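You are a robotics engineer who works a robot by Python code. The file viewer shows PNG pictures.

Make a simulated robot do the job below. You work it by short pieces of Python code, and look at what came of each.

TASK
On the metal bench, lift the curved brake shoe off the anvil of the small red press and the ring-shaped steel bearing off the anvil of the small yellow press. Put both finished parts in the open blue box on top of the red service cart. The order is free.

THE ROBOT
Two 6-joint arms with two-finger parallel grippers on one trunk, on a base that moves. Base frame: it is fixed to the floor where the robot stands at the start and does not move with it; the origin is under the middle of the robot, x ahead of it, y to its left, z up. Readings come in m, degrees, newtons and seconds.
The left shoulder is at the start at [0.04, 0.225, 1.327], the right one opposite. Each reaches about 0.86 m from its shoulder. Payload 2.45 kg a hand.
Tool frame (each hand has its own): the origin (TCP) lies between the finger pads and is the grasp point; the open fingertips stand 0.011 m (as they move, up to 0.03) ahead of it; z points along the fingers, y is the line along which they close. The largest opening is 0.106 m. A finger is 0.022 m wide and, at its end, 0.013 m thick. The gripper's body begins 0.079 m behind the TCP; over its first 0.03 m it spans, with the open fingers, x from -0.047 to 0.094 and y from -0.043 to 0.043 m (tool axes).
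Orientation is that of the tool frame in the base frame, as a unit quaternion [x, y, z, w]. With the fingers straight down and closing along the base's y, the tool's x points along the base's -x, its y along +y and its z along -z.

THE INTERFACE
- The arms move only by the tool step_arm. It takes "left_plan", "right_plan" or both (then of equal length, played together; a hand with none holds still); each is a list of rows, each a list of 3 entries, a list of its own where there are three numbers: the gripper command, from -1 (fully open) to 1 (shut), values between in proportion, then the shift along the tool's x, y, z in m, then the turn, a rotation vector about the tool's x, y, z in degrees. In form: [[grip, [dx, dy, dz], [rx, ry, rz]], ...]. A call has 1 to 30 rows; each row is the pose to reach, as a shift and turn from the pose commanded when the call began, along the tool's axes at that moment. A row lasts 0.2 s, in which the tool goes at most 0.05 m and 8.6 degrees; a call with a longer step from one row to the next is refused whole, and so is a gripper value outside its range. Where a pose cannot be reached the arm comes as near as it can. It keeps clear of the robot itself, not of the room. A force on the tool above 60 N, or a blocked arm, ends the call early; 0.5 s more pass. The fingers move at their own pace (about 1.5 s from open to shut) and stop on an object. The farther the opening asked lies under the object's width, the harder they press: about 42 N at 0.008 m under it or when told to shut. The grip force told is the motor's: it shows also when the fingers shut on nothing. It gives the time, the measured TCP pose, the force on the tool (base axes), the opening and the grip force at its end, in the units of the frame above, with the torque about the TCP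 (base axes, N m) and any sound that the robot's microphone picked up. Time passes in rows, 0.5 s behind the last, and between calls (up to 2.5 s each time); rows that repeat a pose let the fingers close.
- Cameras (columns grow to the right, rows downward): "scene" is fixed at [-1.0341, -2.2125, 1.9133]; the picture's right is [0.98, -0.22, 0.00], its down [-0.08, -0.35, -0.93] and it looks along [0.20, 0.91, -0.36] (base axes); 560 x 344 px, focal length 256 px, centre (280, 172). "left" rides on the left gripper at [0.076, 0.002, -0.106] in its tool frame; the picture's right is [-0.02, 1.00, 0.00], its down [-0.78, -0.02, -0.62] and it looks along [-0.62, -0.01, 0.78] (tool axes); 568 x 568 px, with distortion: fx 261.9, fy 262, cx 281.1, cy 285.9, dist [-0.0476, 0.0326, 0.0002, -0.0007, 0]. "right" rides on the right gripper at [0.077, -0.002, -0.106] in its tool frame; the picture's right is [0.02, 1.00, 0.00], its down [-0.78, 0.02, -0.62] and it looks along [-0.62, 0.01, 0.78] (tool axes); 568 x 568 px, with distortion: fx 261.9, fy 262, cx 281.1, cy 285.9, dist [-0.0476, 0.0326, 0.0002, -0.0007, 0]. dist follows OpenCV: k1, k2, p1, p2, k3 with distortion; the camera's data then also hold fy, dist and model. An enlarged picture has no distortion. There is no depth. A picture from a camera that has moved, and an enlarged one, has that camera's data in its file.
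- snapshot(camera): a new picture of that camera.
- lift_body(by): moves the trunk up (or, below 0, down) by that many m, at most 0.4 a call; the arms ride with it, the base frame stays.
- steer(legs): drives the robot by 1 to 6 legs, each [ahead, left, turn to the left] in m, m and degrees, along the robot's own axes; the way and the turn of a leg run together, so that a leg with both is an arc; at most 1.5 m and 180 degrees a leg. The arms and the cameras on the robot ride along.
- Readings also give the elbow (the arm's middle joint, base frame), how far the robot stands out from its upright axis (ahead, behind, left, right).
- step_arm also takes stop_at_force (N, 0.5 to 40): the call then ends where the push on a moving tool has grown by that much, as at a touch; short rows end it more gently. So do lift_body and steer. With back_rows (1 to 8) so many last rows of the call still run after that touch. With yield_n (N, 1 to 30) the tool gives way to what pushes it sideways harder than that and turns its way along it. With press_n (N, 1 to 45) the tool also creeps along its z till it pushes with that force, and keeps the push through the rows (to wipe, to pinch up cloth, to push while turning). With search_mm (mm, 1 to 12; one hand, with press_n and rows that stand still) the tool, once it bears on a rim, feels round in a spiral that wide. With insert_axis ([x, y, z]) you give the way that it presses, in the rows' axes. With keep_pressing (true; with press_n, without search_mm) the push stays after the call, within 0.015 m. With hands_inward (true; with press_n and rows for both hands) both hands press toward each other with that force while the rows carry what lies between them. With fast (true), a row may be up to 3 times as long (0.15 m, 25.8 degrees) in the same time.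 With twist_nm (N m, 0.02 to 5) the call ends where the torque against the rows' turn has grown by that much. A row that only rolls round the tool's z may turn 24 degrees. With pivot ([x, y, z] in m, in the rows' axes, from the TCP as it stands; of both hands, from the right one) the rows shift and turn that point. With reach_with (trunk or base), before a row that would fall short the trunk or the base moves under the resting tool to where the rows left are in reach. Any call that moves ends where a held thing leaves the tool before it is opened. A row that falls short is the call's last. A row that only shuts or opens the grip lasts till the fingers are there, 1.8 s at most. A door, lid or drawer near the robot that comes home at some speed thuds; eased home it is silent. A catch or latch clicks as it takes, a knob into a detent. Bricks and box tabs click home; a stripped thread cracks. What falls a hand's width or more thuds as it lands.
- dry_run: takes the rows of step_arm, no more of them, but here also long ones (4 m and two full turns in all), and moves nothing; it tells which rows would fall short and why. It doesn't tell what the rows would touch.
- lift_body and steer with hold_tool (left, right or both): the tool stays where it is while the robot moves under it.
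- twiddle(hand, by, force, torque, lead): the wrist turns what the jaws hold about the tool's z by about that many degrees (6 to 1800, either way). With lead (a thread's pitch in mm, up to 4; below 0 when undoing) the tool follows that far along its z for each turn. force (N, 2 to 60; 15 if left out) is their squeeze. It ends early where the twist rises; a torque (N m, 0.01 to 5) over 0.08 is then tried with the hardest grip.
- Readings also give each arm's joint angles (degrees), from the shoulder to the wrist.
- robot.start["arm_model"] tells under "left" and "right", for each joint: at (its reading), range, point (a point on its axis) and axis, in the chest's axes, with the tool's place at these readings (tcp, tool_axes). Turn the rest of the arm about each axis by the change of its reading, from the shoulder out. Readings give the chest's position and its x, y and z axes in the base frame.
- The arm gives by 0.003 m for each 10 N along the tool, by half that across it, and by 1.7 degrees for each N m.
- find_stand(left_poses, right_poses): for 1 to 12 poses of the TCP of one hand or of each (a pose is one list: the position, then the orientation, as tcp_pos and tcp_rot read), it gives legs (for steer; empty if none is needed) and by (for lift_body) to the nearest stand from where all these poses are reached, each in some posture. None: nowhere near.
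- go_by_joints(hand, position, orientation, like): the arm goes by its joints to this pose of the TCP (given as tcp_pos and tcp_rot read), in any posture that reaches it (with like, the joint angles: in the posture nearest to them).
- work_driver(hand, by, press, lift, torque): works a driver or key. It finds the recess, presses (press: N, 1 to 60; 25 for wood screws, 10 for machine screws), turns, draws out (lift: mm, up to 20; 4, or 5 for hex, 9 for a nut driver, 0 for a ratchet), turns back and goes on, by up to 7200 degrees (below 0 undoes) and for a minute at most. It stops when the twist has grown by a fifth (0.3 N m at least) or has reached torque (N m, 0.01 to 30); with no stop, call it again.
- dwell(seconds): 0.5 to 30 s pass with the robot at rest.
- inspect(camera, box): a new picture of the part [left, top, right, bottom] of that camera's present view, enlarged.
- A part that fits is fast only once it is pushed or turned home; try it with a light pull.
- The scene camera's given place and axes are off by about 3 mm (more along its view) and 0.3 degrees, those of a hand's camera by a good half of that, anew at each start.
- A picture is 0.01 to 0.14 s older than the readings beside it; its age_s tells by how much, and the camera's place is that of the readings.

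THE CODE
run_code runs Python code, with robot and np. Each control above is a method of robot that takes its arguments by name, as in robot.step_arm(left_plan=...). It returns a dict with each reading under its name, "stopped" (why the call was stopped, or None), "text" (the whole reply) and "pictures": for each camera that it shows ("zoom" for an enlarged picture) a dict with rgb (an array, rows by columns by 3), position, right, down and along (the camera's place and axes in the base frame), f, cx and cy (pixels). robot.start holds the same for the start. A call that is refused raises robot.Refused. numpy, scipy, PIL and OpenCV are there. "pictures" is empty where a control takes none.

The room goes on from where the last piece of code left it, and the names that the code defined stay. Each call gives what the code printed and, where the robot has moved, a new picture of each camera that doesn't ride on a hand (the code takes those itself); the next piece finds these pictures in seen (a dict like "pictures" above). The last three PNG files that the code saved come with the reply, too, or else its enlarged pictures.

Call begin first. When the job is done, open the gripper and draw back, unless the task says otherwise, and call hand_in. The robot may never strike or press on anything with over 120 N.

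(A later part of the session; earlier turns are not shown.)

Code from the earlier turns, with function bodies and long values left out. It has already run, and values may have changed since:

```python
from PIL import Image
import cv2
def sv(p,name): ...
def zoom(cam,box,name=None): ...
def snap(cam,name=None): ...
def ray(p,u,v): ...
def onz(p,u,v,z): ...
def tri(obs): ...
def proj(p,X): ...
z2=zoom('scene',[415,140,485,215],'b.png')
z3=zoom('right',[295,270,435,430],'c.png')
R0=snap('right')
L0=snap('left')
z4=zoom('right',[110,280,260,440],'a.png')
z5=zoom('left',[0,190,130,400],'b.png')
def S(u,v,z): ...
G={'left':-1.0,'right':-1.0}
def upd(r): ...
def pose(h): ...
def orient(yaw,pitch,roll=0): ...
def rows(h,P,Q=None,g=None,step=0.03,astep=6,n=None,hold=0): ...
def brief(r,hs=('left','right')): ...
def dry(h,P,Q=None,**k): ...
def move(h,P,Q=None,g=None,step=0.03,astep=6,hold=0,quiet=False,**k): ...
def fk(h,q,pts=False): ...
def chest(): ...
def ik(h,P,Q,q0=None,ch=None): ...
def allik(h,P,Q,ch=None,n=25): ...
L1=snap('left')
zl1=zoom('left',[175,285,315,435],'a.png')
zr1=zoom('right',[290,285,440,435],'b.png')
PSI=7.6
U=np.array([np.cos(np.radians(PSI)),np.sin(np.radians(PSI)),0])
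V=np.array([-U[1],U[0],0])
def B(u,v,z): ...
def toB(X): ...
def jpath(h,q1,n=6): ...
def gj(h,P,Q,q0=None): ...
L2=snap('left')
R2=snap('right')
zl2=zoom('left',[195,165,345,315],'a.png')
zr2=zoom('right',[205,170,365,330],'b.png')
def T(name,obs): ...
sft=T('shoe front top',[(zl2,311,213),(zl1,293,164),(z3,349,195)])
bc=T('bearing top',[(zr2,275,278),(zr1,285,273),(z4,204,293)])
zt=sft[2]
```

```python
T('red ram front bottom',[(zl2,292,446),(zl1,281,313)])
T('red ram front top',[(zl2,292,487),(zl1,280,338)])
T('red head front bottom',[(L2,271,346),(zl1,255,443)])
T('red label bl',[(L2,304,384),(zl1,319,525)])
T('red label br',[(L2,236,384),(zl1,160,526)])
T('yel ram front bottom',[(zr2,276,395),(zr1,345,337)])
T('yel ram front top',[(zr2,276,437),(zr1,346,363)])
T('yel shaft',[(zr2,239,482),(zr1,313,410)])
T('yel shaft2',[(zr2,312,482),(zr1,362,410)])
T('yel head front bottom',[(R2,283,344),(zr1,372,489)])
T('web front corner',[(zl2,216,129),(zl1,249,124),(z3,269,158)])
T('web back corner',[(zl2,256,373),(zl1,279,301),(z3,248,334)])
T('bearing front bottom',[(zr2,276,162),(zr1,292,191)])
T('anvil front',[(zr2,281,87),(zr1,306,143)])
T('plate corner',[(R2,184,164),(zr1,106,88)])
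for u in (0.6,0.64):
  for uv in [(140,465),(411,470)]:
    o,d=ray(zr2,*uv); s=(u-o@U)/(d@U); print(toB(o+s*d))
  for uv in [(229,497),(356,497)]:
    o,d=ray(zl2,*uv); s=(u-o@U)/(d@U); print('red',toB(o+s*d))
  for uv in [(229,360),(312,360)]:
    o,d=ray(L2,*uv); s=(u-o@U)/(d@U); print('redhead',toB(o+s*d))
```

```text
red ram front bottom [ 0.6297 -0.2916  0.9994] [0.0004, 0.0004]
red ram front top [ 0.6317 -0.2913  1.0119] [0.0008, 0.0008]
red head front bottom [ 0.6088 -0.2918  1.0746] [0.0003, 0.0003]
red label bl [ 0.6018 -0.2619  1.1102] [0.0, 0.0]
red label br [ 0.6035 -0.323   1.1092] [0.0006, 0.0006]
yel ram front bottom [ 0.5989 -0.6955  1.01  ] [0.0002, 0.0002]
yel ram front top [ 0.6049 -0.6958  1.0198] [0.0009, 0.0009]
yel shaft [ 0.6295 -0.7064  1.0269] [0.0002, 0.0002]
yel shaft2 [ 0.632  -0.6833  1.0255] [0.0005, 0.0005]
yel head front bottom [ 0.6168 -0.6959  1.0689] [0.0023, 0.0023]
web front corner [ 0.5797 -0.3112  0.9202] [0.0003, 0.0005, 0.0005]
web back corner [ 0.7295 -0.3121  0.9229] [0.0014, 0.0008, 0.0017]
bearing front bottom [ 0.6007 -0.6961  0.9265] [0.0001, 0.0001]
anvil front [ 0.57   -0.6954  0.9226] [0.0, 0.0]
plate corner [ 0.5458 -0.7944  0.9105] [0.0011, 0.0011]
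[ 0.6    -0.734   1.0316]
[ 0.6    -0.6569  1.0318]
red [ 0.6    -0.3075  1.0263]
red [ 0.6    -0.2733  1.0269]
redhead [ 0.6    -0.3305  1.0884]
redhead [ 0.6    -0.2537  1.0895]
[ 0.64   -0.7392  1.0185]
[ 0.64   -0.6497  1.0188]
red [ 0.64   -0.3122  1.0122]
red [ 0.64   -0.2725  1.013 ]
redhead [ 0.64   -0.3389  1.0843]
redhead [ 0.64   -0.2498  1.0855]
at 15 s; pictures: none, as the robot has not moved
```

```python
T('red plate bottom corner',[(L2,173,148),(zl1,104,31),(z3,95,78)])
T('yel plate bottom corner',[(R2,192,143),(zr1,107,46)])
zg=zoom('scene',[405,155,461,195],'a.png')
zb=zoom('scene',[40,155,120,200],'b.png')
for uv in [(100,236),(280,233),(480,230)]: print(toB(onz(L1,*uv,0.89)))
```

```text
red plate bottom corner [ 0.5561 -0.3945  0.8712] [0.0022, 0.0017, 0.0009]
yel plate bottom corner [ 0.5453 -0.7907  0.8813] [0.0004, 0.0004]
[ 0.4151 -0.5191  0.89  ]
[ 0.4167 -0.2214  0.89  ]
[0.4159 0.1071 0.89  ]
at 15 s; pictures: a.png, b.png
```

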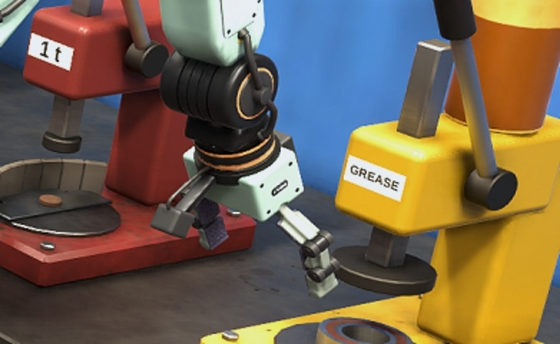

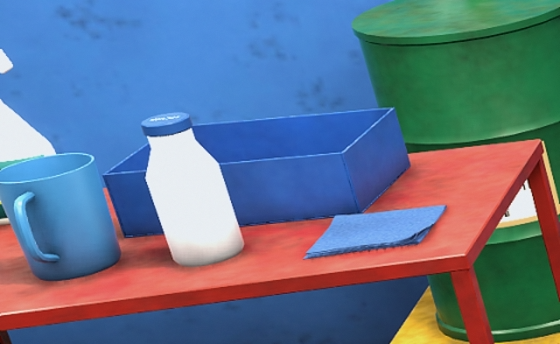

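```python
P=B(0.55,-0.696,0.972);Q=orient(PSI,31)
d=dry('right',P,Q)
if 'every row' in d['text']: move('right',P,Q,step=0.02,astep=4)
R3=snap('right','a.png')
zg=zoom('scene',[405,155,475,205],'b.png')
print(toB(pose('right')[0]))
```

```text
every row is in reach
t 17.5 stopped None base [0.003, -0.4886, 7.9] chest [0.0021, -0.49, 1.3259] out [0.626, 0.336, 0.389, 0.389]
  right [0.6359, -0.6187, 0.9709] [-0.059, 0.869, 0.032, 0.49] F [0.1, 0.1, -0.8] M [0.0, 0.04, 0.02] op 0.1063 gf 0.0 J [107.1, -2.6, 0.0, 100.5, 2.5, 52.2, 0.3] el [0.3863, -0.6523, 1.3946]
[ 0.5485 -0.6974  0.9709]
at 18 s; pictures: scene, a.png, b.png
```

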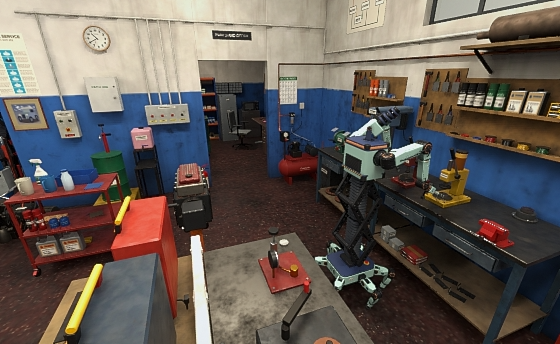

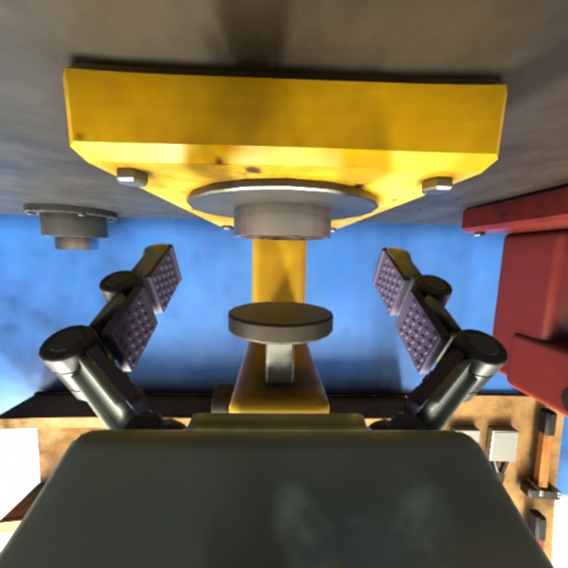

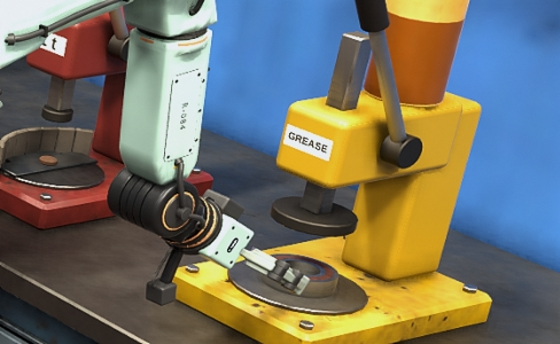

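```python
zr3=zoom('right',[195,165,375,345],'a.png')
def onu(p,u_,v_,u):
    o,d=ray(p,u_,v_); s=(u-o@U)/(d@U); return toB(o+s*d)
print('cam',toB(R3['position']))
print('bear L/R',onu(R3,234,220,0.636),onu(R3,331,222,0.636))
print('bear front bottom/top',onu(R3,282,203,0.6),onu(R3,282,237,0.6))
print('disc',onu(R3,281,326,0.596),onu(R3,281,343,0.596))
print('plate',onu(R3,285,146,0.548),onu(R3,285,78,0.545))
print('tips', [proj(R3,pose('right')[0]+pose('right')[1].apply([0,s*0.053,0.011])) for s in (-1,1)])
```

```text
cam [ 0.4181 -0.6985  0.9622]
bear L/R [ 0.636  -0.7346  0.9363] [ 0.636  -0.6553  0.936 ]
bear front bottom/top [ 0.6    -0.6962  0.9286] [ 0.6    -0.6958  0.9513]
disc [ 0.596  -0.6952  1.0128] [ 0.596  -0.6949  1.0252]
plate [ 0.548  -0.696   0.9118] [ 0.545  -0.6968  0.8836]
tips [array([[180.0194, 256.856 ]]), array([[378.2513, 260.6954]])]
at 18 s; pictures: a.png
```

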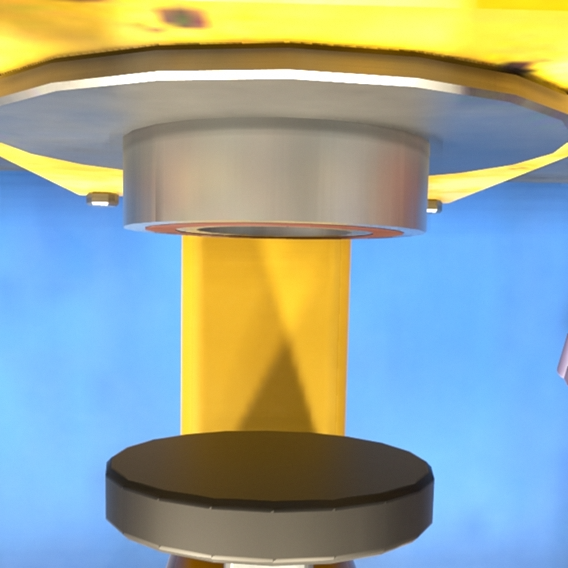

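```python
def gcmd(w): return float(np.clip(1-2*w/0.106,-1,1))
def grip(h,w=None,g=None,n=2):
    G[h]=gcmd(w) if g is None else g
    r=upd(robot.step_arm(**{h+'_plan':[[G[h],[0,0,0],[0,0,0]]]*n})); brief(r,(h,)); return r
zA=zoom('right',[90,220,230,360],'a.png')
grip('right',0.078,n=3)
zB=zoom('right',[120,200,260,340],'b.png')
```

```text
t 18.7 stopped None base [0.003, -0.4886, 7.9] chest [0.0019, -0.4901, 1.3259] out [0.636, 0.336, 0.389, 0.389]
  right [0.6354, -0.6167, 0.9724] [-0.059, 0.869, 0.032, 0.49] F [0.1, -0.1, -1.1] M [0.03, -0.01, -0.01] op 0.0783 gf 0.1 J [107.2, -2.6, 0.0, 100.6, 2.6, 52.3, 0.3] el [0.3863, -0.6523, 1.3946]
at 19 s; pictures: scene, a.png, b.png
```

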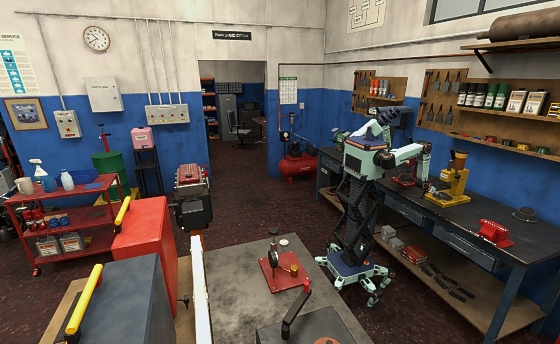

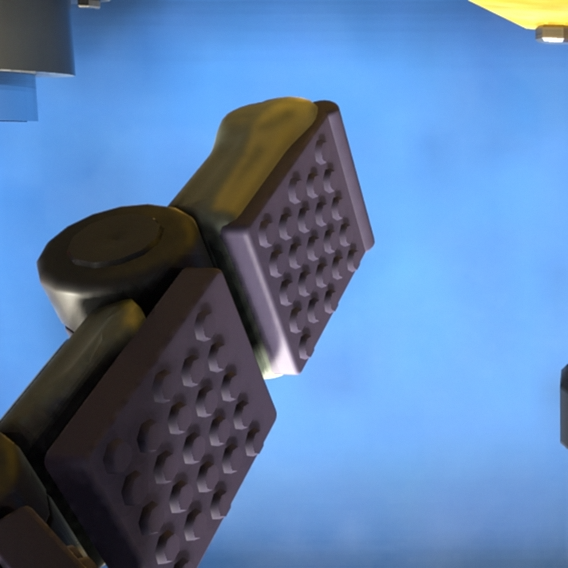

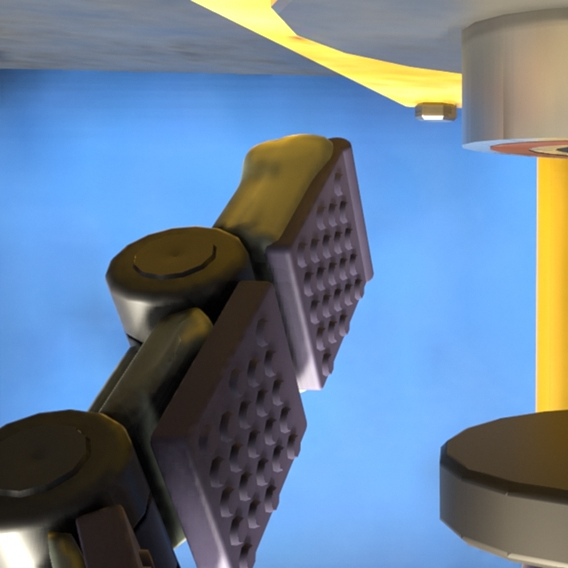

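```python
def intool(h,p,u,v,axis,val):
    P,Q=pose(h); o,d=ray(p,u,v); o=Q.inv().apply(o-P); d=Q.inv().apply(d); return o+d*(val-o[axis])/d[axis]
for uv in [(351,141),(373,278),(322,389),(293,250)]: print(intool('right',zB,*uv,1,-0.039))
grip('right',g=-1,n=3)
```

```text
[ 0.0156 -0.039   0.01  ]
[-0.0043 -0.039   0.0093]
[-0.0017 -0.039  -0.0166]
[ 0.0166 -0.039  -0.0159]
t 19.9 stopped None base [0.003, -0.4886, 7.9] chest [0.0015, -0.4902, 1.3259] out [0.626, 0.336, 0.389, 0.389]
  right [0.6351, -0.6169, 0.9727] [-0.059, 0.869, 0.032, 0.49] F [-0.1, -0.5, -0.6] M [-0.01, -0.01, 0.02] op 0.1064 gf 0.0 J [107.2, -2.6, 0.0, 100.7, 2.5, 52.2, 0.3] el [0.3863, -0.6523, 1.3946]
at 20 s; pictures: scene
```

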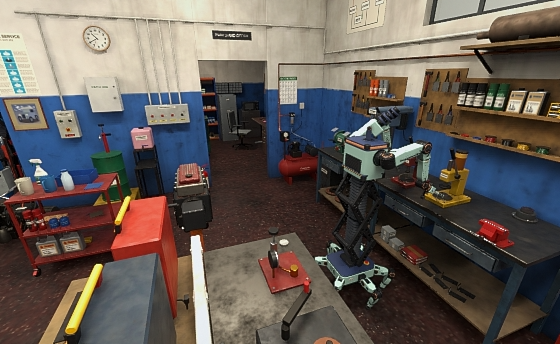

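```python
Q=orient(PSI,31)
r=move('right',B(0.60,-0.695,0.955),Q,step=0.01,stop_at_force=6)
print(toB(pose('right')[0]))
if not r['stopped']: r=move('right',B(0.632,-0.695,0.949),Q,step=0.006,stop_at_force=5)
print(toB(pose('right')[0]))
R4=snap('right','a.png')
zg=zoom('scene',[415,160,471,205],'b.png')
```

```text
t 22.6 stopped None base [0.003, -0.4886, 7.9] chest [0.0017, -0.4901, 1.3259] out [0.677, 0.336, 0.389, 0.389]
  right [0.6868, -0.6115, 0.9551] [-0.059, 0.869, 0.032, 0.49] F [0.7, 0.0, 0.7] M [-0.05, 0.04, 0.0] op 0.1064 gf 0.0 J [101.8, -2.2, 0.0, 86.4, 2.7, 43.5, -0.6] el [0.3908, -0.6522, 1.3633]
[ 0.5999 -0.697   0.9551]
t 24.4 stopped None base [0.003, -0.4886, 7.9] chest [0.0014, -0.4899, 1.3259] out [0.711, 0.336, 0.389, 0.389]
  right [0.7209, -0.6043, 0.9492] [-0.057, 0.866, 0.033, 0.495] F [0.6, -0.4, 0.0] M [-0.01, 0.03, -0.01] op 0.1064 gf 0.1 J [97.8, -2.0, 0.0, 76.3, 2.8, 37.9, -0.8] el [0.3934, -0.651, 1.342]
[ 0.6346 -0.6943  0.9492]
at 24 s; pictures: scene, a.png, b.png
```

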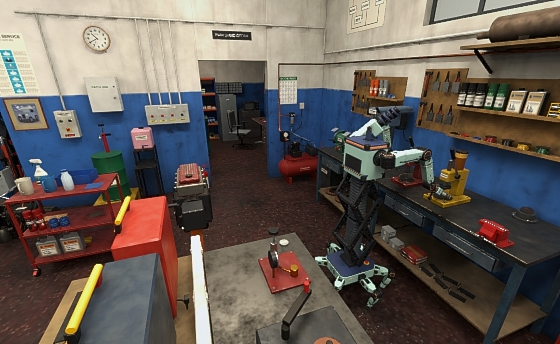

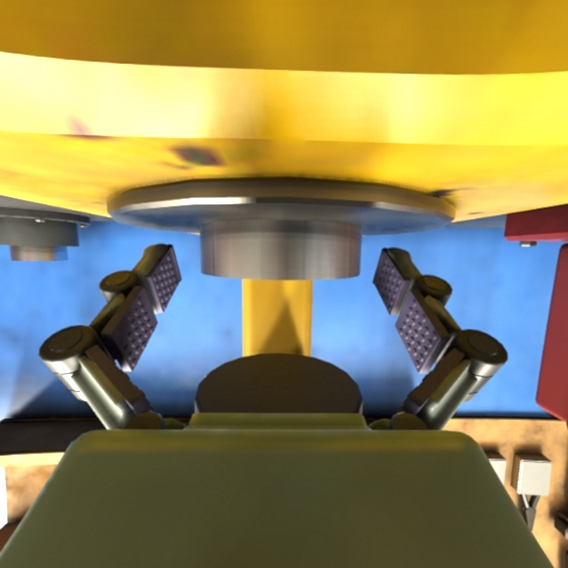

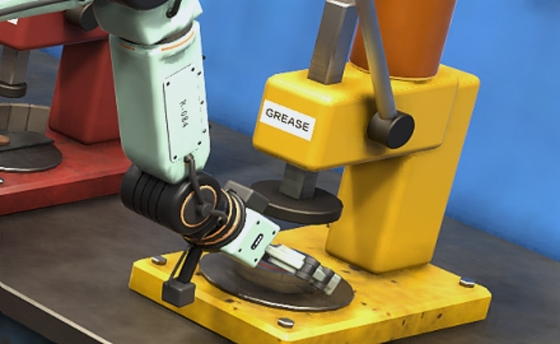

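```python
grip('right',0.084,n=2)
grip('right',0.062,n=4)
R5=snap('right','a.png')
```

```text
t 25.4 stopped None base [0.003, -0.4886, 7.9] chest [0.0017, -0.4902, 1.3259] out [0.721, 0.336, 0.389, 0.389]
  right [0.721, -0.6041, 0.9492] [-0.054, 0.866, 0.031, 0.495] F [0.8, -0.5, 0.0] M [0.01, 0.02, -0.02] op 0.0839 gf 0.1 J [97.9, -2.3, 0.0, 76.3, 3.8, 37.9, -1.2] el [0.3924, -0.6493, 1.3433]
t 27.0 stopped None base [0.003, -0.4886, 7.9] chest [0.0015, -0.4899, 1.3259] out [0.722, 0.336, 0.389, 0.389]
  right [0.7205, -0.6046, 0.9496] [-0.054, 0.866, 0.031, 0.495] F [0.1, 0.2, 0.4] M [-0.02, -0.1, 0.0] op 0.0797 gf 41.5 J [97.9, -2.2, 0.0, 76.5, 3.7, 38.0, -1.1] el [0.3946, -0.6536, 1.3444]
at 27 s; pictures: scene, a.png
```

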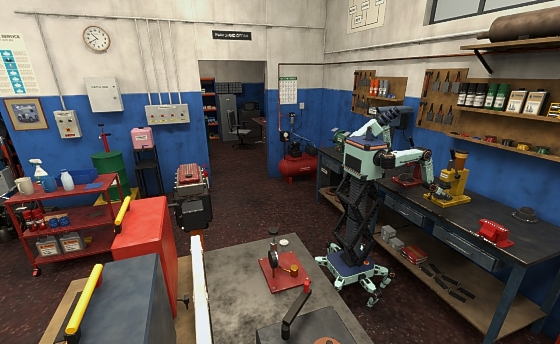

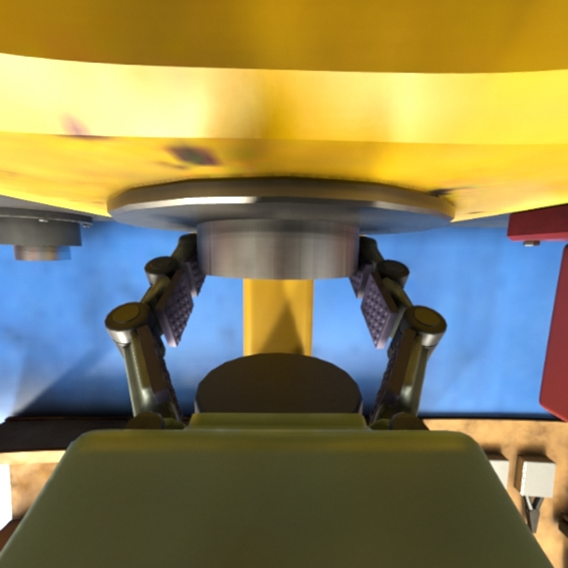

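```python
r=move('right',B(0.630,-0.695,0.967),Q,step=0.005,stop_at_force=15,hold=3)
print(toB(pose('right')[0]))
R6=snap('right','a.png')
zg=zoom('scene',[415,160,471,205],'b.png')
```

```text
t 28.6 stopped None base [0.003, -0.4886, 7.9] chest [0.0018, -0.4901, 1.3259] out [0.718, 0.336, 0.389, 0.389]
  right [0.7168, -0.6039, 0.9666] [-0.057, 0.867, 0.032, 0.493] F [0.2, 0.0, -3.2] M [0.0, 0.04, -0.01] op 0.0797 gf 41.6 J [101.2, -2.1, 0.0, 80.0, 2.8, 38.0, -0.6] el [0.3922, -0.6494, 1.3601]
[ 0.6306 -0.6934  0.9666]
at 29 s; pictures: scene, a.png, b.png
```

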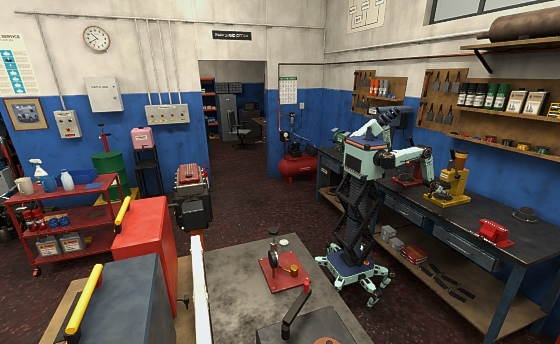

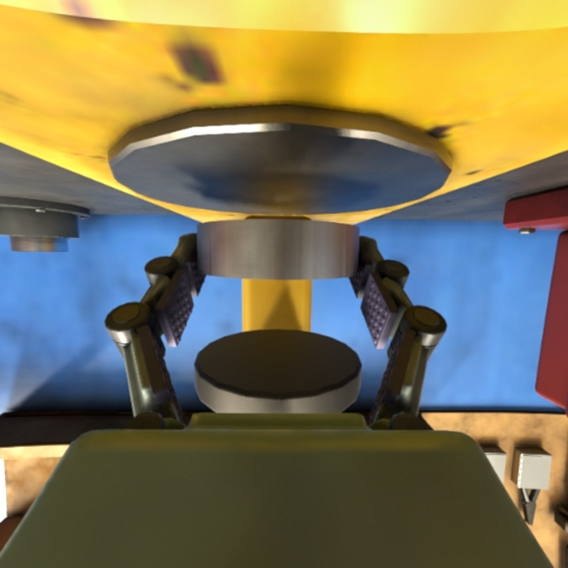

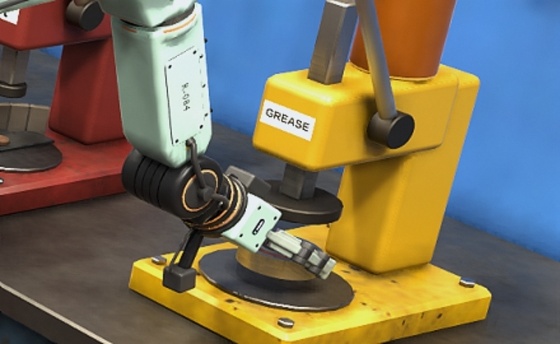

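```python
r=move('right',B(0.55,-0.695,0.972),Q,step=0.012)
r=move('right',B(0.47,-0.695,0.972),Q,step=0.015,hold=2)
print(toB(pose('right')[0]))
T('handle',[(L1,190,191),(R0,290,185)]); T('handle',[(L1,103,191),(R0,203,195)])
T('drawer',[(L1,252,198),(R0,359,188)])
T('bench edge seam',[(L1,334,233),(R0,479,213),(L0,14,87)])
R7=snap('right','a.png')
dry('right',B(0.47,-0.695,0.90),Q)
```

```text
t 30.6 stopped None base [0.003, -0.4886, 7.9] chest [0.0019, -0.4902, 1.3259] out [0.638, 0.336, 0.389, 0.389]
  right [0.6371, -0.6171, 0.9706] [-0.056, 0.87, 0.034, 0.489] F [-0.3, -0.5, -3.0] M [-0.03, 0.06, -0.05] op 0.0797 gf 41.9 J [107.1, -2.6, 0.0, 100.2, 2.2, 51.7, 0.9] el [0.3841, -0.6496, 1.3922]
t 32.6 stopped None base [0.003, -0.4886, 7.9] chest [0.0017, -0.4902, 1.3259] out [0.558, 0.336, 0.389, 0.389]
  right [0.5584, -0.6289, 0.9731] [-0.064, 0.869, 0.032, 0.49] F [0.3, -0.3, -3.1] M [0.01, 0.02, -0.03] op 0.0797 gf 42.1 J [108.4, -3.2, 0.0, 115.8, 2.2, 66.3, 1.1] el [0.3835, -0.6483, 1.3991]
[ 0.4703 -0.6972  0.9731]
handle [ 0.4071 -0.419   0.6997] [0.0003, 0.0003]
handle [ 0.3982 -0.5981  0.7198] [0.0021, 0.0021]
drawer [ 0.4193 -0.2814  0.7222] [0.0011, 0.0011]
bench edge seam [ 0.4256 -0.1326  0.876 ] [0.0023, 0.0018, 0.002]
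every row is in reach
at 33 s; pictures: scene, a.png
```

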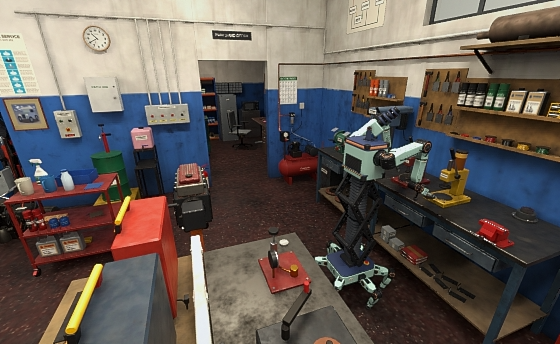

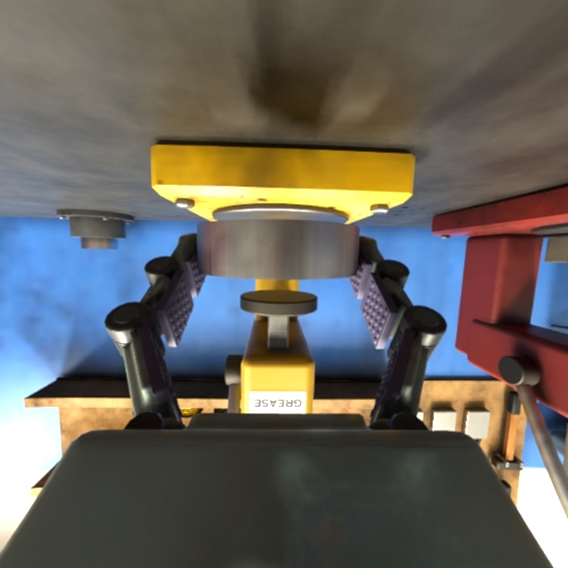

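```python
r=move('right',B(0.479,-0.695,0.92),Q,step=0.012)
r=move('right',B(0.479,-0.695,0.893),Q,step=0.002,stop_at_force=3)
print(toB(pose('right')[0]))
r=upd(robot.dwell(seconds=0.6)); brief(r,('right',))
R8=snap('right','a.png')
```

```text
t 34.0 stopped None base [0.003, -0.4886, 7.9] chest [0.002, -0.4901, 1.3259] out [0.566, 0.336, 0.389, 0.389]
  right [0.5663, -0.6251, 0.9197] [-0.058, 0.868, 0.034, 0.492] F [-0.3, 0.4, -3.4] M [0.01, -0.03, 0.01] op 0.0797 gf 41.8 J [99.1, -3.4, 0.0, 106.5, 3.0, 66.5, 1.2] el [0.3892, -0.6441, 1.3488]
t 36.7 stopped stopped in row 11 (right hand): the force on the tool changed by as much as was asked; the commanded pose now lies on the row's line, as far along as the tool got base [0.003, -0.4886, 7.9] chest [0.0024, -0.4908, 1.3259] out [0.567, 0.336, 0.389, 0.389]
  right [0.5684, -0.6253, 0.9038] [-0.056, 0.867, 0.032, 0.494] F [0.6, -0.4, -2.1] M [0.0, -0.02, 0.0] op 0.0797 gf 42.1 J [96.0, -3.3, 0.0, 103.5, 3.1, 66.9, 0.9] el [0.3919, -0.6425, 1.3303]
[ 0.4807 -0.695   0.9038]
t 37.3 stopped None base [0.003, -0.4886, 7.9] chest [0.002, -0.4907, 1.3259] out [0.567, 0.336, 0.389, 0.389]
  right [0.5684, -0.6253, 0.9041] [-0.056, 0.869, 0.034, 0.491] F [-0.4, 0.2, -1.6] M [0.0, -0.05, 0.0] op 0.0797 gf 41.4 J [96.3, -3.2, 0.0, 103.6, 2.9, 66.2, 1.1] el [0.3935, -0.6466, 1.3322]
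at 37 s; pictures: scene, a.png
```

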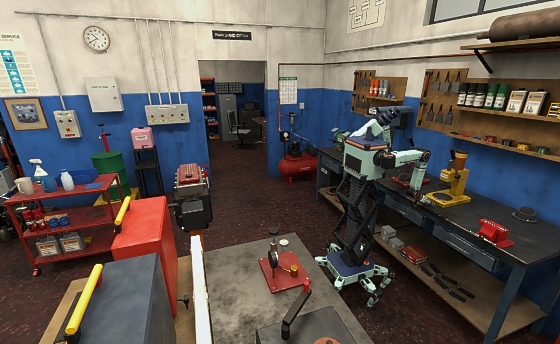

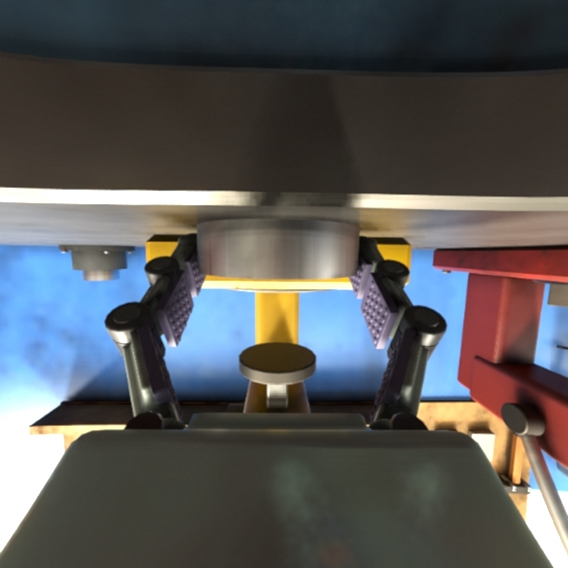

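```python
grip('right',g=-1,n=4)
r=move('right',B(0.478,-0.695,1.0),orient(PSI,40),step=0.02)
R9=snap('right','a.png')
q,e=ik('right',B(0.486,-0.695,0.99),orient(PSI,90),[120,0,0,80,0,-40,0]); print(q,e); jpath('right',q)
```

```text
t 38.7 stopped None base [0.003, -0.4886, 7.9] chest [0.0018, -0.4901, 1.3262] out [0.557, 0.336, 0.389, 0.389]
  right [0.5684, -0.6254, 0.904] [-0.056, 0.869, 0.034, 0.491] F [-0.7, 0.3, -0.8] M [-0.02, 0.0, 0.01] op 0.1059 gf 0.2 J [96.2, -3.1, 0.0, 103.5, 2.9, 66.2, 1.1] el [0.3935, -0.6466, 1.3322]
t 40.3 stopped None base [0.003, -0.4886, 7.9] chest [0.0017, -0.4901, 1.3262] out [0.553, 0.336, 0.389, 0.389]
  right [0.5623, -0.6269, 0.9991] [-0.06, 0.904, 0.027, 0.423] F [0.5, 0.6, 0.0] M [-0.05, -0.01, 0.0] op 0.1059 gf 0.0 J [118.3, -4.1, 0.0, 118.2, 2.4, 49.9, 2.3] el [0.3641, -0.6416, 1.4549]
[117.1422  -1.9823   0.      82.0775   1.5849 -35.0456   0.6956] 1.6747277541877307e-08
  tcp [ 0.4746 -0.6956  0.9993] wrist [ 0.3083 -0.6951  1.1387] z [ 0.7664 -0.0025 -0.6424]
  tcp [ 0.4865 -0.6951  0.9774] wrist [ 0.347  -0.694   1.1436] z [ 0.6431 -0.0054 -0.7658]
  tcp [ 0.4931 -0.6946  0.9651] wrist [ 0.3846 -0.6934  1.153 ] z [ 0.5002 -0.0059 -0.8659]
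  tcp [ 0.4949 -0.6943  0.963 ] wrist [ 0.4207 -0.6933  1.1669] z [ 0.3421 -0.0046 -0.9397]
  tcp [ 0.4923 -0.6944  0.9713] wrist [ 0.4547 -0.6939  1.185 ] z [ 0.1737 -0.0025 -0.9848]
  tcp [ 0.486 -0.695  0.99 ] wrist [ 0.4861 -0.6951  1.207 ] z [-0.  0. -1.]
at 40 s; pictures: scene, a.png
```

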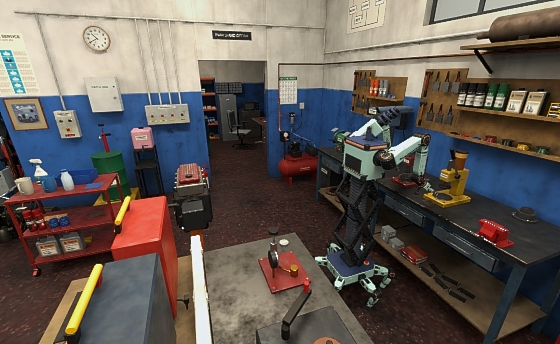

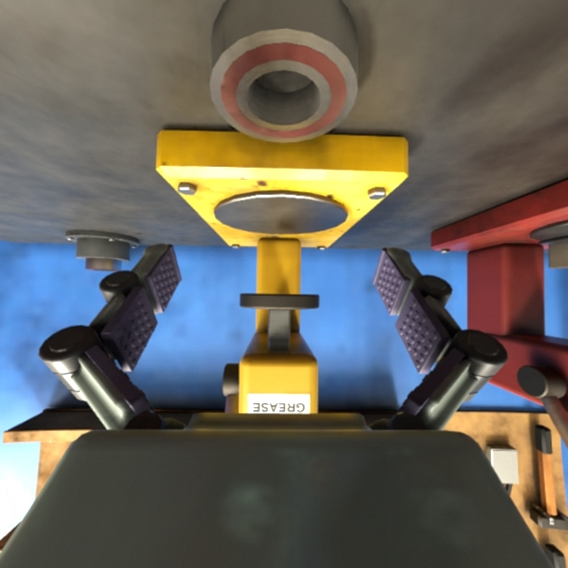

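```python
def onv(p,u_,v_,v):
    o,d=ray(p,u_,v_); s=(v-o@V)/(d@V); return toB(o+s*d)
print('yel lever tip',onv(z2,288,38,-0.755),'pivot',onv(z2,318,171,-0.765), 'ram top',onv(z2,283,93,-0.696))
print('red lever tip',onv(z2,101,-8,-0.355),'pivot',onv(z2,133,101,-0.36))
zz=zoom('scene',[385,120,475,200],'a.png')
for uv in [(211,88),(358,88),(284,28),(284,141)]: print(toB(onz(R9,*uv,0.904)))
```

```text
yel lever tip [ 0.5324 -0.755   1.3835] pivot [ 0.6763 -0.765   1.1314] ram top [ 0.6383 -0.696   1.2577]
red lever tip [ 0.5494 -0.355   1.3674] pivot [ 0.686  -0.36    1.1287]
[ 0.475  -0.7342  0.904 ]
[ 0.4723 -0.6585  0.904 ]
[ 0.4438 -0.6971  0.904 ]
[ 0.521  -0.6953  0.904 ]
at 40 s; pictures: a.png
```

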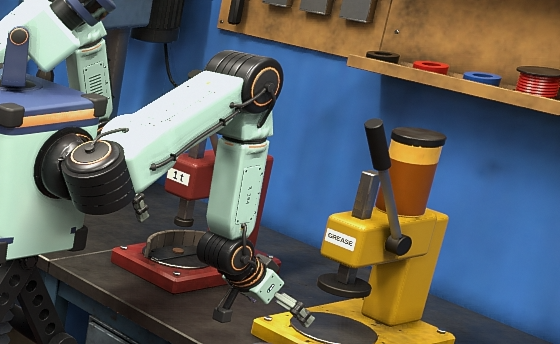

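```python
gj('right',B(0.483,-0.696,0.985),orient(PSI,90),[120,0,0,80,0,-40,0])
R10=snap('right','a.png')
zz=zoom('scene',[385,120,475,200],'b.png')
print(toB(pose('right')[0]))
```

```text
t 43.1 stopped None base [0.003, -0.4886, 7.9] chest [0.0022, -0.49, 1.3262] out [0.592, 0.336, 0.389, 0.389]
  right [0.5696, -0.6259, 0.9845] [-0.068, 0.998, 0.002, 0.002] F [0.2, 0.0, -0.2] M [-0.04, -0.02, 0.05] op 0.1059 gf 0.0 J [116.8, -1.9, 0.0, 82.9, 1.7, -33.8, 0.3] el [0.3722, -0.6564, 1.4452]
[ 0.4818 -0.6957  0.9845]
at 43 s; pictures: scene, a.png, b.png
```

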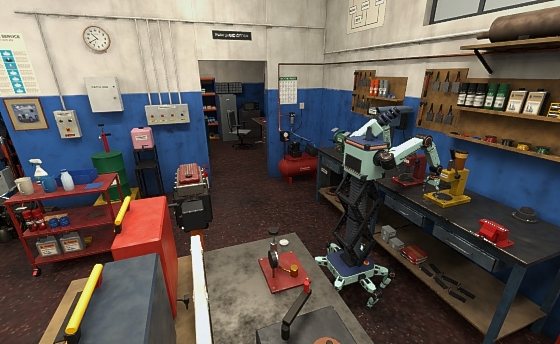

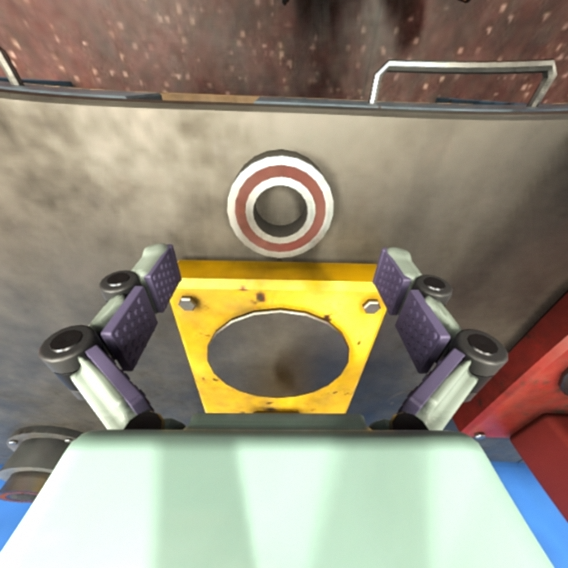

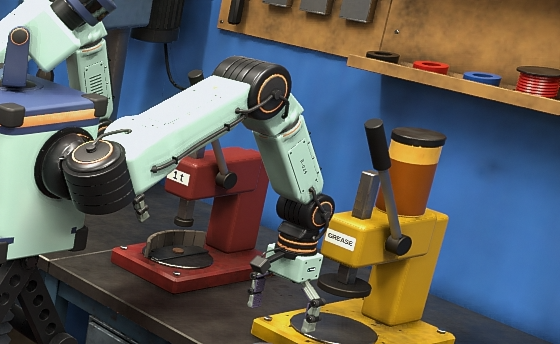

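```python
pts=np.array([toB(onz(R10,*uv,0.904)) for uv in [(226,206),(334,207),(281,154),(280,257)]]); print(pts)
cu=(pts[2,0]+pts[3,0])/2; cv=(pts[0,1]+pts[1,1])/2; print(cu,cv)
Q=orient(PSI,90)
r=move('right',B(cu+0.001,cv,0.93),Q,step=0.015)
r=move('right',B(cu+0.001,cv,0.9045),Q,step=0.005,stop_at_force=5)
print(toB(pose('right')[0]))
if not r['stopped']:
    grip('right',0.086,n=2); grip('right',0.06,n=4)
R11=snap('right','a.png')
```

```text
[[ 0.4794 -0.7358  0.904 ]
 [ 0.4781 -0.6567  0.904 ]
 [ 0.4434 -0.6965  0.904 ]
 [ 0.5223 -0.6953  0.904 ]]
0.48283969304431895 -0.6962452120233804
t 44.5 stopped None base [0.003, -0.4886, 7.9] chest [0.0019, -0.4914, 1.3271] out [0.595, 0.336, 0.389, 0.389]
  right [0.5722, -0.6251, 0.9291] [-0.064, 0.998, -0.003, -0.002] F [0.4, 0.0, -0.4] M [0.02, -0.02, -0.01] op 0.1059 gf 0.0 J [108.3, -2.0, 0.0, 76.8, 0.7, -31.7, 1.8] el [0.3869, -0.6519, 1.3994]
t 45.9 stopped None base [0.003, -0.4886, 7.9] chest [0.0017, -0.4914, 1.3271] out [0.595, 0.336, 0.389, 0.389]
  right [0.5737, -0.6262, 0.9067] [-0.064, 0.998, 0.002, -0.001] F [-0.8, 0.0, 0.2] M [0.01, -0.02, -0.01] op 0.1059 gf 0.0 J [104.5, -1.5, 0.0, 74.0, 1.1, -30.7, 0.9] el [0.3901, -0.6547, 1.3769]
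[ 0.4858 -0.6966  0.9067]
t 46.8 stopped None base [0.003, -0.4886, 7.9] chest [0.002, -0.4902, 1.3268] out [0.595, 0.336, 0.389, 0.389]
  right [0.5735, -0.6262, 0.9067] [-0.07, 0.998, 0.002, -0.002] F [0.5, -0.5, -0.5] M [-0.05, 0.02, 0.05] op 0.0859 gf 0.1 J [104.4, -1.5, 0.0, 73.8, 1.1, -30.7, 0.4] el [0.3901, -0.6547, 1.3769]
t 48.4 stopped None base [0.003, -0.4886, 7.9] chest [0.002, -0.4902, 1.3268] out [0.595, 0.336, 0.389, 0.389]
  right [0.5723, -0.6259, 0.905] [-0.07, 0.998, 0.002, -0.001] F [-0.8, 1.7, 2.4] M [0.05, 0.03, 0.05] op 0.0801 gf 41.8 J [104.5, -1.5, 0.0, 74.0, 1.1, -30.7, 0.4] el [0.3901, -0.6547, 1.3769]
at 48 s; pictures: scene, a.png
```

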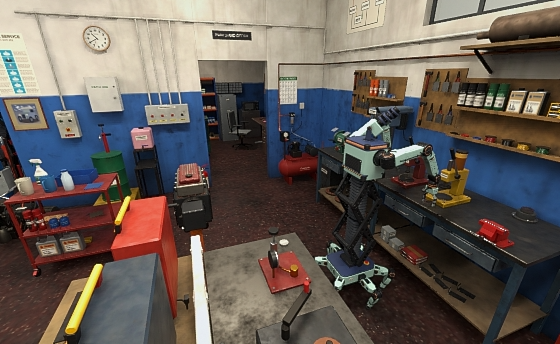

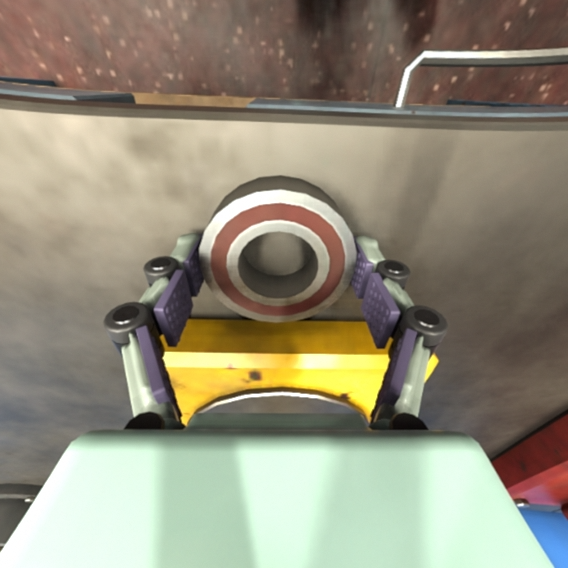

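```python
r=move('right',B(0.478,-0.697,0.96),Q,step=0.01,hold=1)
r=move('right',B(0.37,-0.713,1.06),Q,step=0.02,hold=2)
R12=snap('right','a.png')
```

```text
t 50.0 stopped None base [0.003, -0.4886, 7.9] chest [0.0018, -0.4903, 1.3268] out [0.586, 0.336, 0.389, 0.389]
  right [0.5656, -0.6299, 0.9604] [-0.065, 0.998, 0.0, 0.002] F [-0.3, 0.2, -4.5] M [0.0, 0.01, 0.0] op 0.0801 gf 41.8 J [114.0, -1.5, 0.0, 82.6, 1.2, -31.2, 0.8] el [0.3792, -0.6591, 1.4298]
t 52.3 stopped None base [0.003, -0.4886, 7.9] chest [0.0024, -0.4908, 1.3255] out [0.549, 0.336, 0.389, 0.389]
  right [0.4629, -0.6559, 1.061] [-0.064, 0.998, -0.002, -0.002] F [0.1, -0.2, -4.1] M [-0.05, 0.02, -0.02] op 0.0801 gf 42.2 J [138.9, 0.2, 0.0, 114.3, -0.9, -24.9, 1.2] el [0.3028, -0.6766, 1.5518]
at 52 s; pictures: scene, a.png
```

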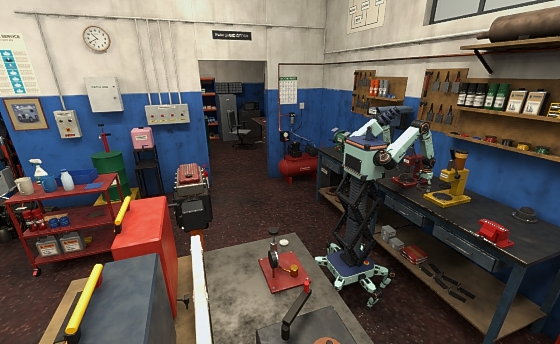

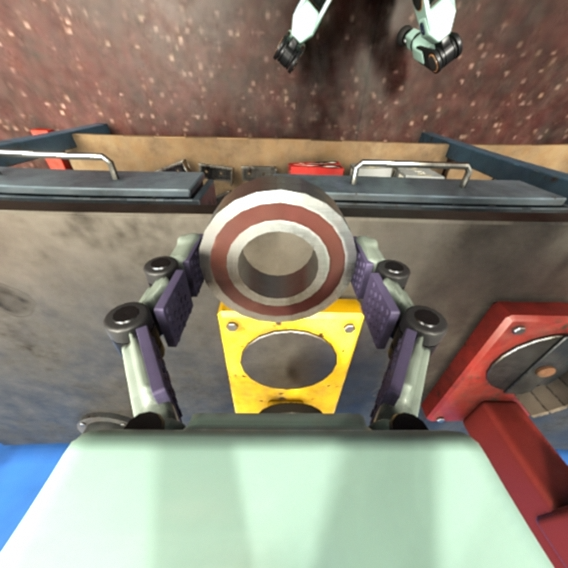

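```python
QS=orient(PSI+15,36); zt_=QS.apply([0,0,1])
PS=B(0.622,-0.2505,0.957)
P=PS-0.085*zt_
d=dry('left',P,QS)
print(ik('left',PS,QS))
if 'every row' in d['text']: move('left',P,QS,g=gcmd(0.045),step=0.02,astep=4)
L3=snap('left','a.png')
zl3=zoom('left',[170,90,390,310],'b.png')
zz=zoom('scene',[385,140,445,195],'c.png')
print(toB(pose('left')[0]))
```

```text
every row is in reach
(array([101.7204,  -4.9717,   0.    ,  78.2695,  29.3615,  32.21  ,
       -12.7885]), 3.268865800871394e-12)
t 54.7 stopped None base [0.003, -0.4886, 7.9] chest [0.002, -0.4913, 1.3265] out [0.656, 0.336, 0.389, 0.389]
  left [0.585, -0.192, 1.0059] [-0.174, 0.875, 0.089, 0.444] F [0.0, 0.3, 0.5] M [-0.02, -0.01, -0.03] op 0.045 gf 0.1 J [114.8, -10.4, 0.0, 100.7, 26.6, 39.5, -2.7] el [0.3177, -0.2804, 1.4332]
[ 0.5545 -0.2677  1.0059]
at 55 s; pictures: scene, a.png, b.png, c.png
```

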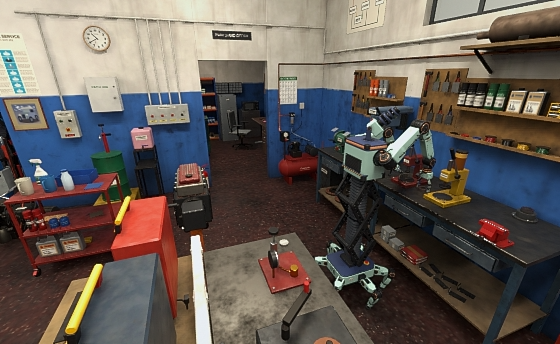

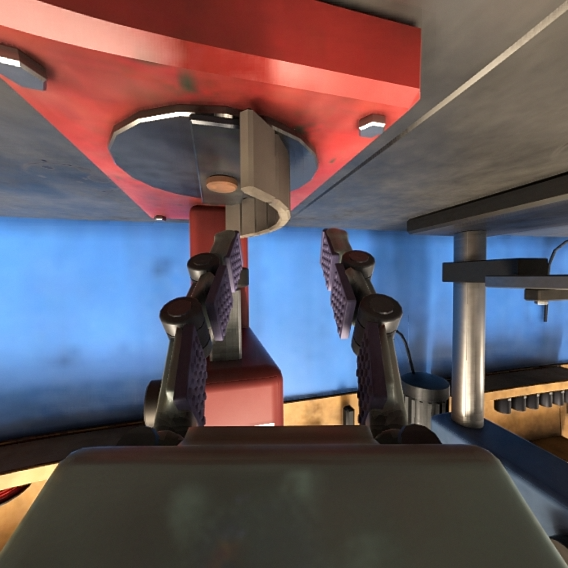

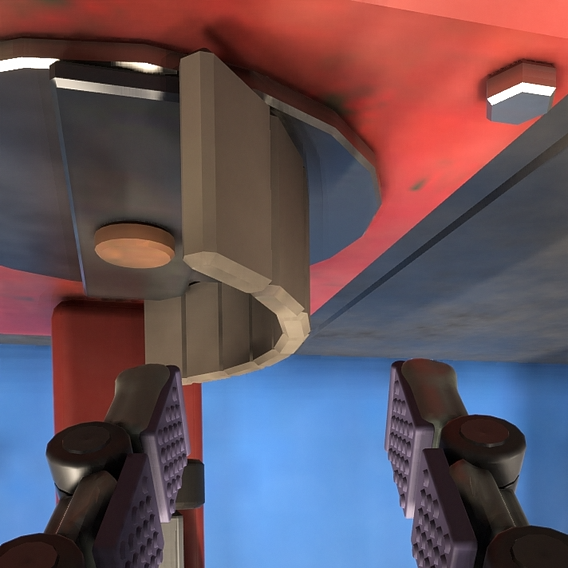

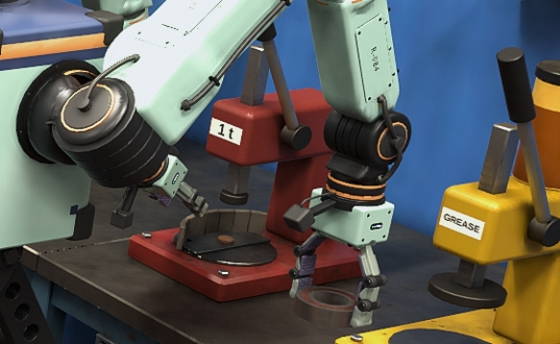

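```python
sft=T('shoe front top',[(zl2,311,213),(zl1,293,164),(zl3,194,260)])
sfb=T('shoe front bot',[(zl2,314,91),(zl1,300,105),(zl3,194,53)])
T('p1',[(zl2,372,250),(zl1,327,187),(zl3,262,288)])
T('p2',[(zl2,412,290),(zl1,355,215),(zl3,292,314)])
T('rivet',[(zl2,292,291),(zl1,294,229),(zl3,134,253)])
T('web',[(zl2,216,129),(zl1,249,124),(zl3,54,82)])
im=zl3['rgb'].copy()
for X in [B(0.570,-0.284,0.957),B(0.5875,-0.268,0.957),B(0.609,-0.2555,0.957),B(0.633,-0.247,0.957),B(0.658,-0.245,0.957),B(0.684,-0.248,0.957)]:
    cv2.circle(im,tuple(proj(zl3,X)[0].round().astype(int).tolist()),2,(0,255,0),-1)
cv2.circle(im,tuple(proj(zl3,PS)[0].round().astype(int).tolist()),3,(255,0,0),-1)
Image.fromarray(im).save('a.png')
```

```text
shoe front top [ 0.5647 -0.2834  0.9618] [0.0009, 0.0008, 0.0006]
shoe front bot [ 0.5659 -0.2829  0.9204] [0.0006, 0.0009, 0.0004]
p1 [ 0.579  -0.2672  0.9634] [0.0005, 0.0008, 0.0009]
p2 [ 0.5991 -0.2549  0.964 ] [0.0006, 0.0009, 0.0011]
rivet [ 0.6475 -0.2929  0.9342] [0.0003, 0.0003, 0.0001]
web [ 0.5775 -0.3108  0.9227] [0.0006, 0.0004, 0.0002]
at 55 s; pictures: a.png
```

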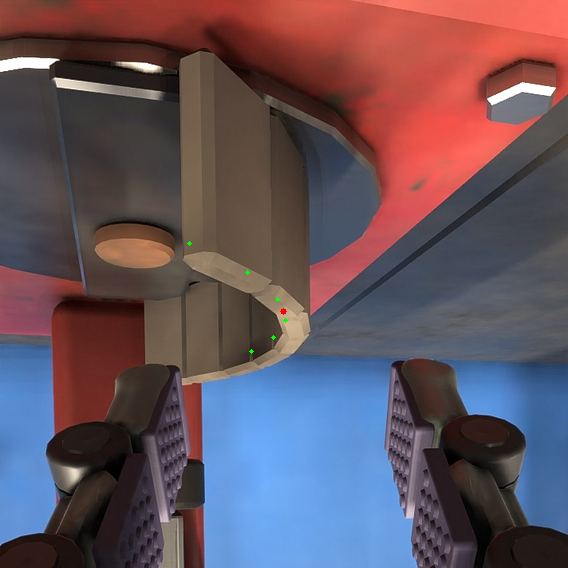

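```python
for uv in [(311,213),(372,250),(412,290),(434,328),(434,363),(421,394),(394,422),(357,443),(320,452)]: print('rim',toB(onz(zl2,*uv,0.963)))
QS=orient(PSI+14,36); zt_=QS.apply([0,0,1])
PS=B(0.617,-0.2495,0.958)
r=move('left',PS-0.045*zt_,QS,g=gcmd(0.035),step=0.01,hold=1)
L4=snap('left','b.png')
r=move('left',PS,QS,step=0.005,stop_at_force=4)
print(toB(pose('left')[0]))
L5=snap('left','a.png')
zz=zoom('scene',[385,140,445,195],'c.png')
```

```text
rim [ 0.5616 -0.2837  0.963 ]
rim [ 0.579  -0.2676  0.963 ]
rim [ 0.6002 -0.2553  0.963 ]
rim [ 0.6233 -0.2469  0.963 ]
rim [ 0.6475 -0.2448  0.963 ]
rim [ 0.6718 -0.2474  0.963 ]
rim [ 0.6966 -0.2559  0.963 ]
rim [ 0.7171 -0.2699  0.963 ]
rim [ 0.7262 -0.285   0.963 ]
t 55.9 stopped None base [0.003, -0.4887, 7.9] chest [0.0028, -0.4898, 1.3264] out [0.684, 0.336, 0.389, 0.389]
  left [0.611, -0.18, 0.9859] [-0.168, 0.874, 0.084, 0.448] F [0.4, 0.0, 0.1] M [0.0, -0.02, 0.01] op 0.035 gf 0.0 J [109.2, -6.9, 0.0, 92.2, 24.8, 37.9, -5.8] el [0.3284, -0.2586, 1.4044]
t 58.4 stopped None base [0.003, -0.4886, 7.9] chest [0.0025, -0.4902, 1.3264] out [0.718, 0.336, 0.389, 0.389]
  left [0.644, -0.1653, 0.9574] [-0.167, 0.876, 0.086, 0.445] F [0.2, -0.4, -0.3] M [-0.04, -0.02, 0.0] op 0.035 gf 0.4 J [102.1, -4.6, 0.0, 79.7, 26.9, 32.9, -11.3] el [0.3346, -0.244, 1.3631]
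[ 0.6165 -0.249   0.9574]
at 58 s; pictures: scene, b.png, a.png, c.png
```

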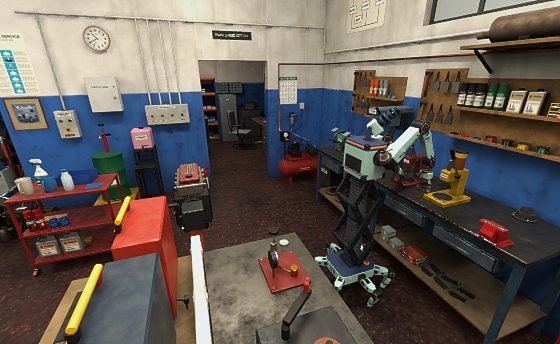

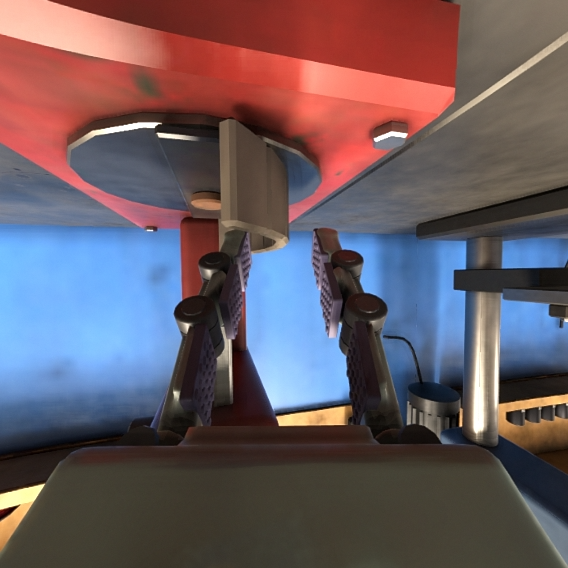

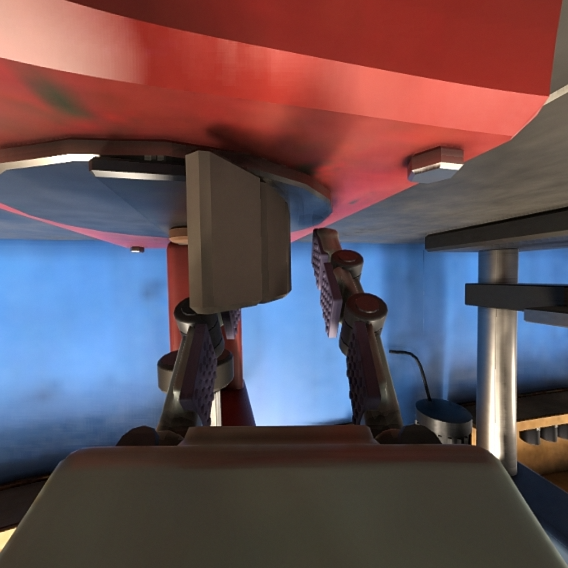

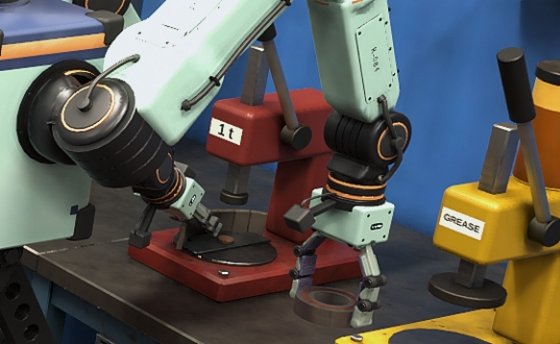

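```python
grip('left',0.018,n=2)
grip('left',g=1,n=4)
L6=snap('left','a.png')
```

```text
t 59.4 stopped None base [0.003, -0.4886, 7.9] chest [0.0023, -0.4901, 1.3264] out [0.716, 0.336, 0.389, 0.389]
  left [0.6441, -0.1653, 0.9574] [-0.167, 0.876, 0.086, 0.445] F [0.3, 0.5, 0.5] M [0.0, 0.02, 0.01] op 0.0183 gf 0.1 J [102.0, -4.6, 0.0, 79.7, 26.9, 32.9, -11.3] el [0.3346, -0.244, 1.3631]
t 61.0 stopped None base [0.003, -0.4886, 7.9] chest [0.0025, -0.4902, 1.3264] out [0.714, 0.336, 0.389, 0.389]
  left [0.6443, -0.1657, 0.9576] [-0.166, 0.876, 0.086, 0.445] F [-0.3, -1.0, -0.5] M [0.08, 0.0, -0.05] op 0.0118 gf 41.5 J [102.1, -4.6, 0.0, 79.8, 26.9, 33.0, -11.4] el [0.3346, -0.244, 1.3631]
at 61 s; pictures: scene, a.png
```

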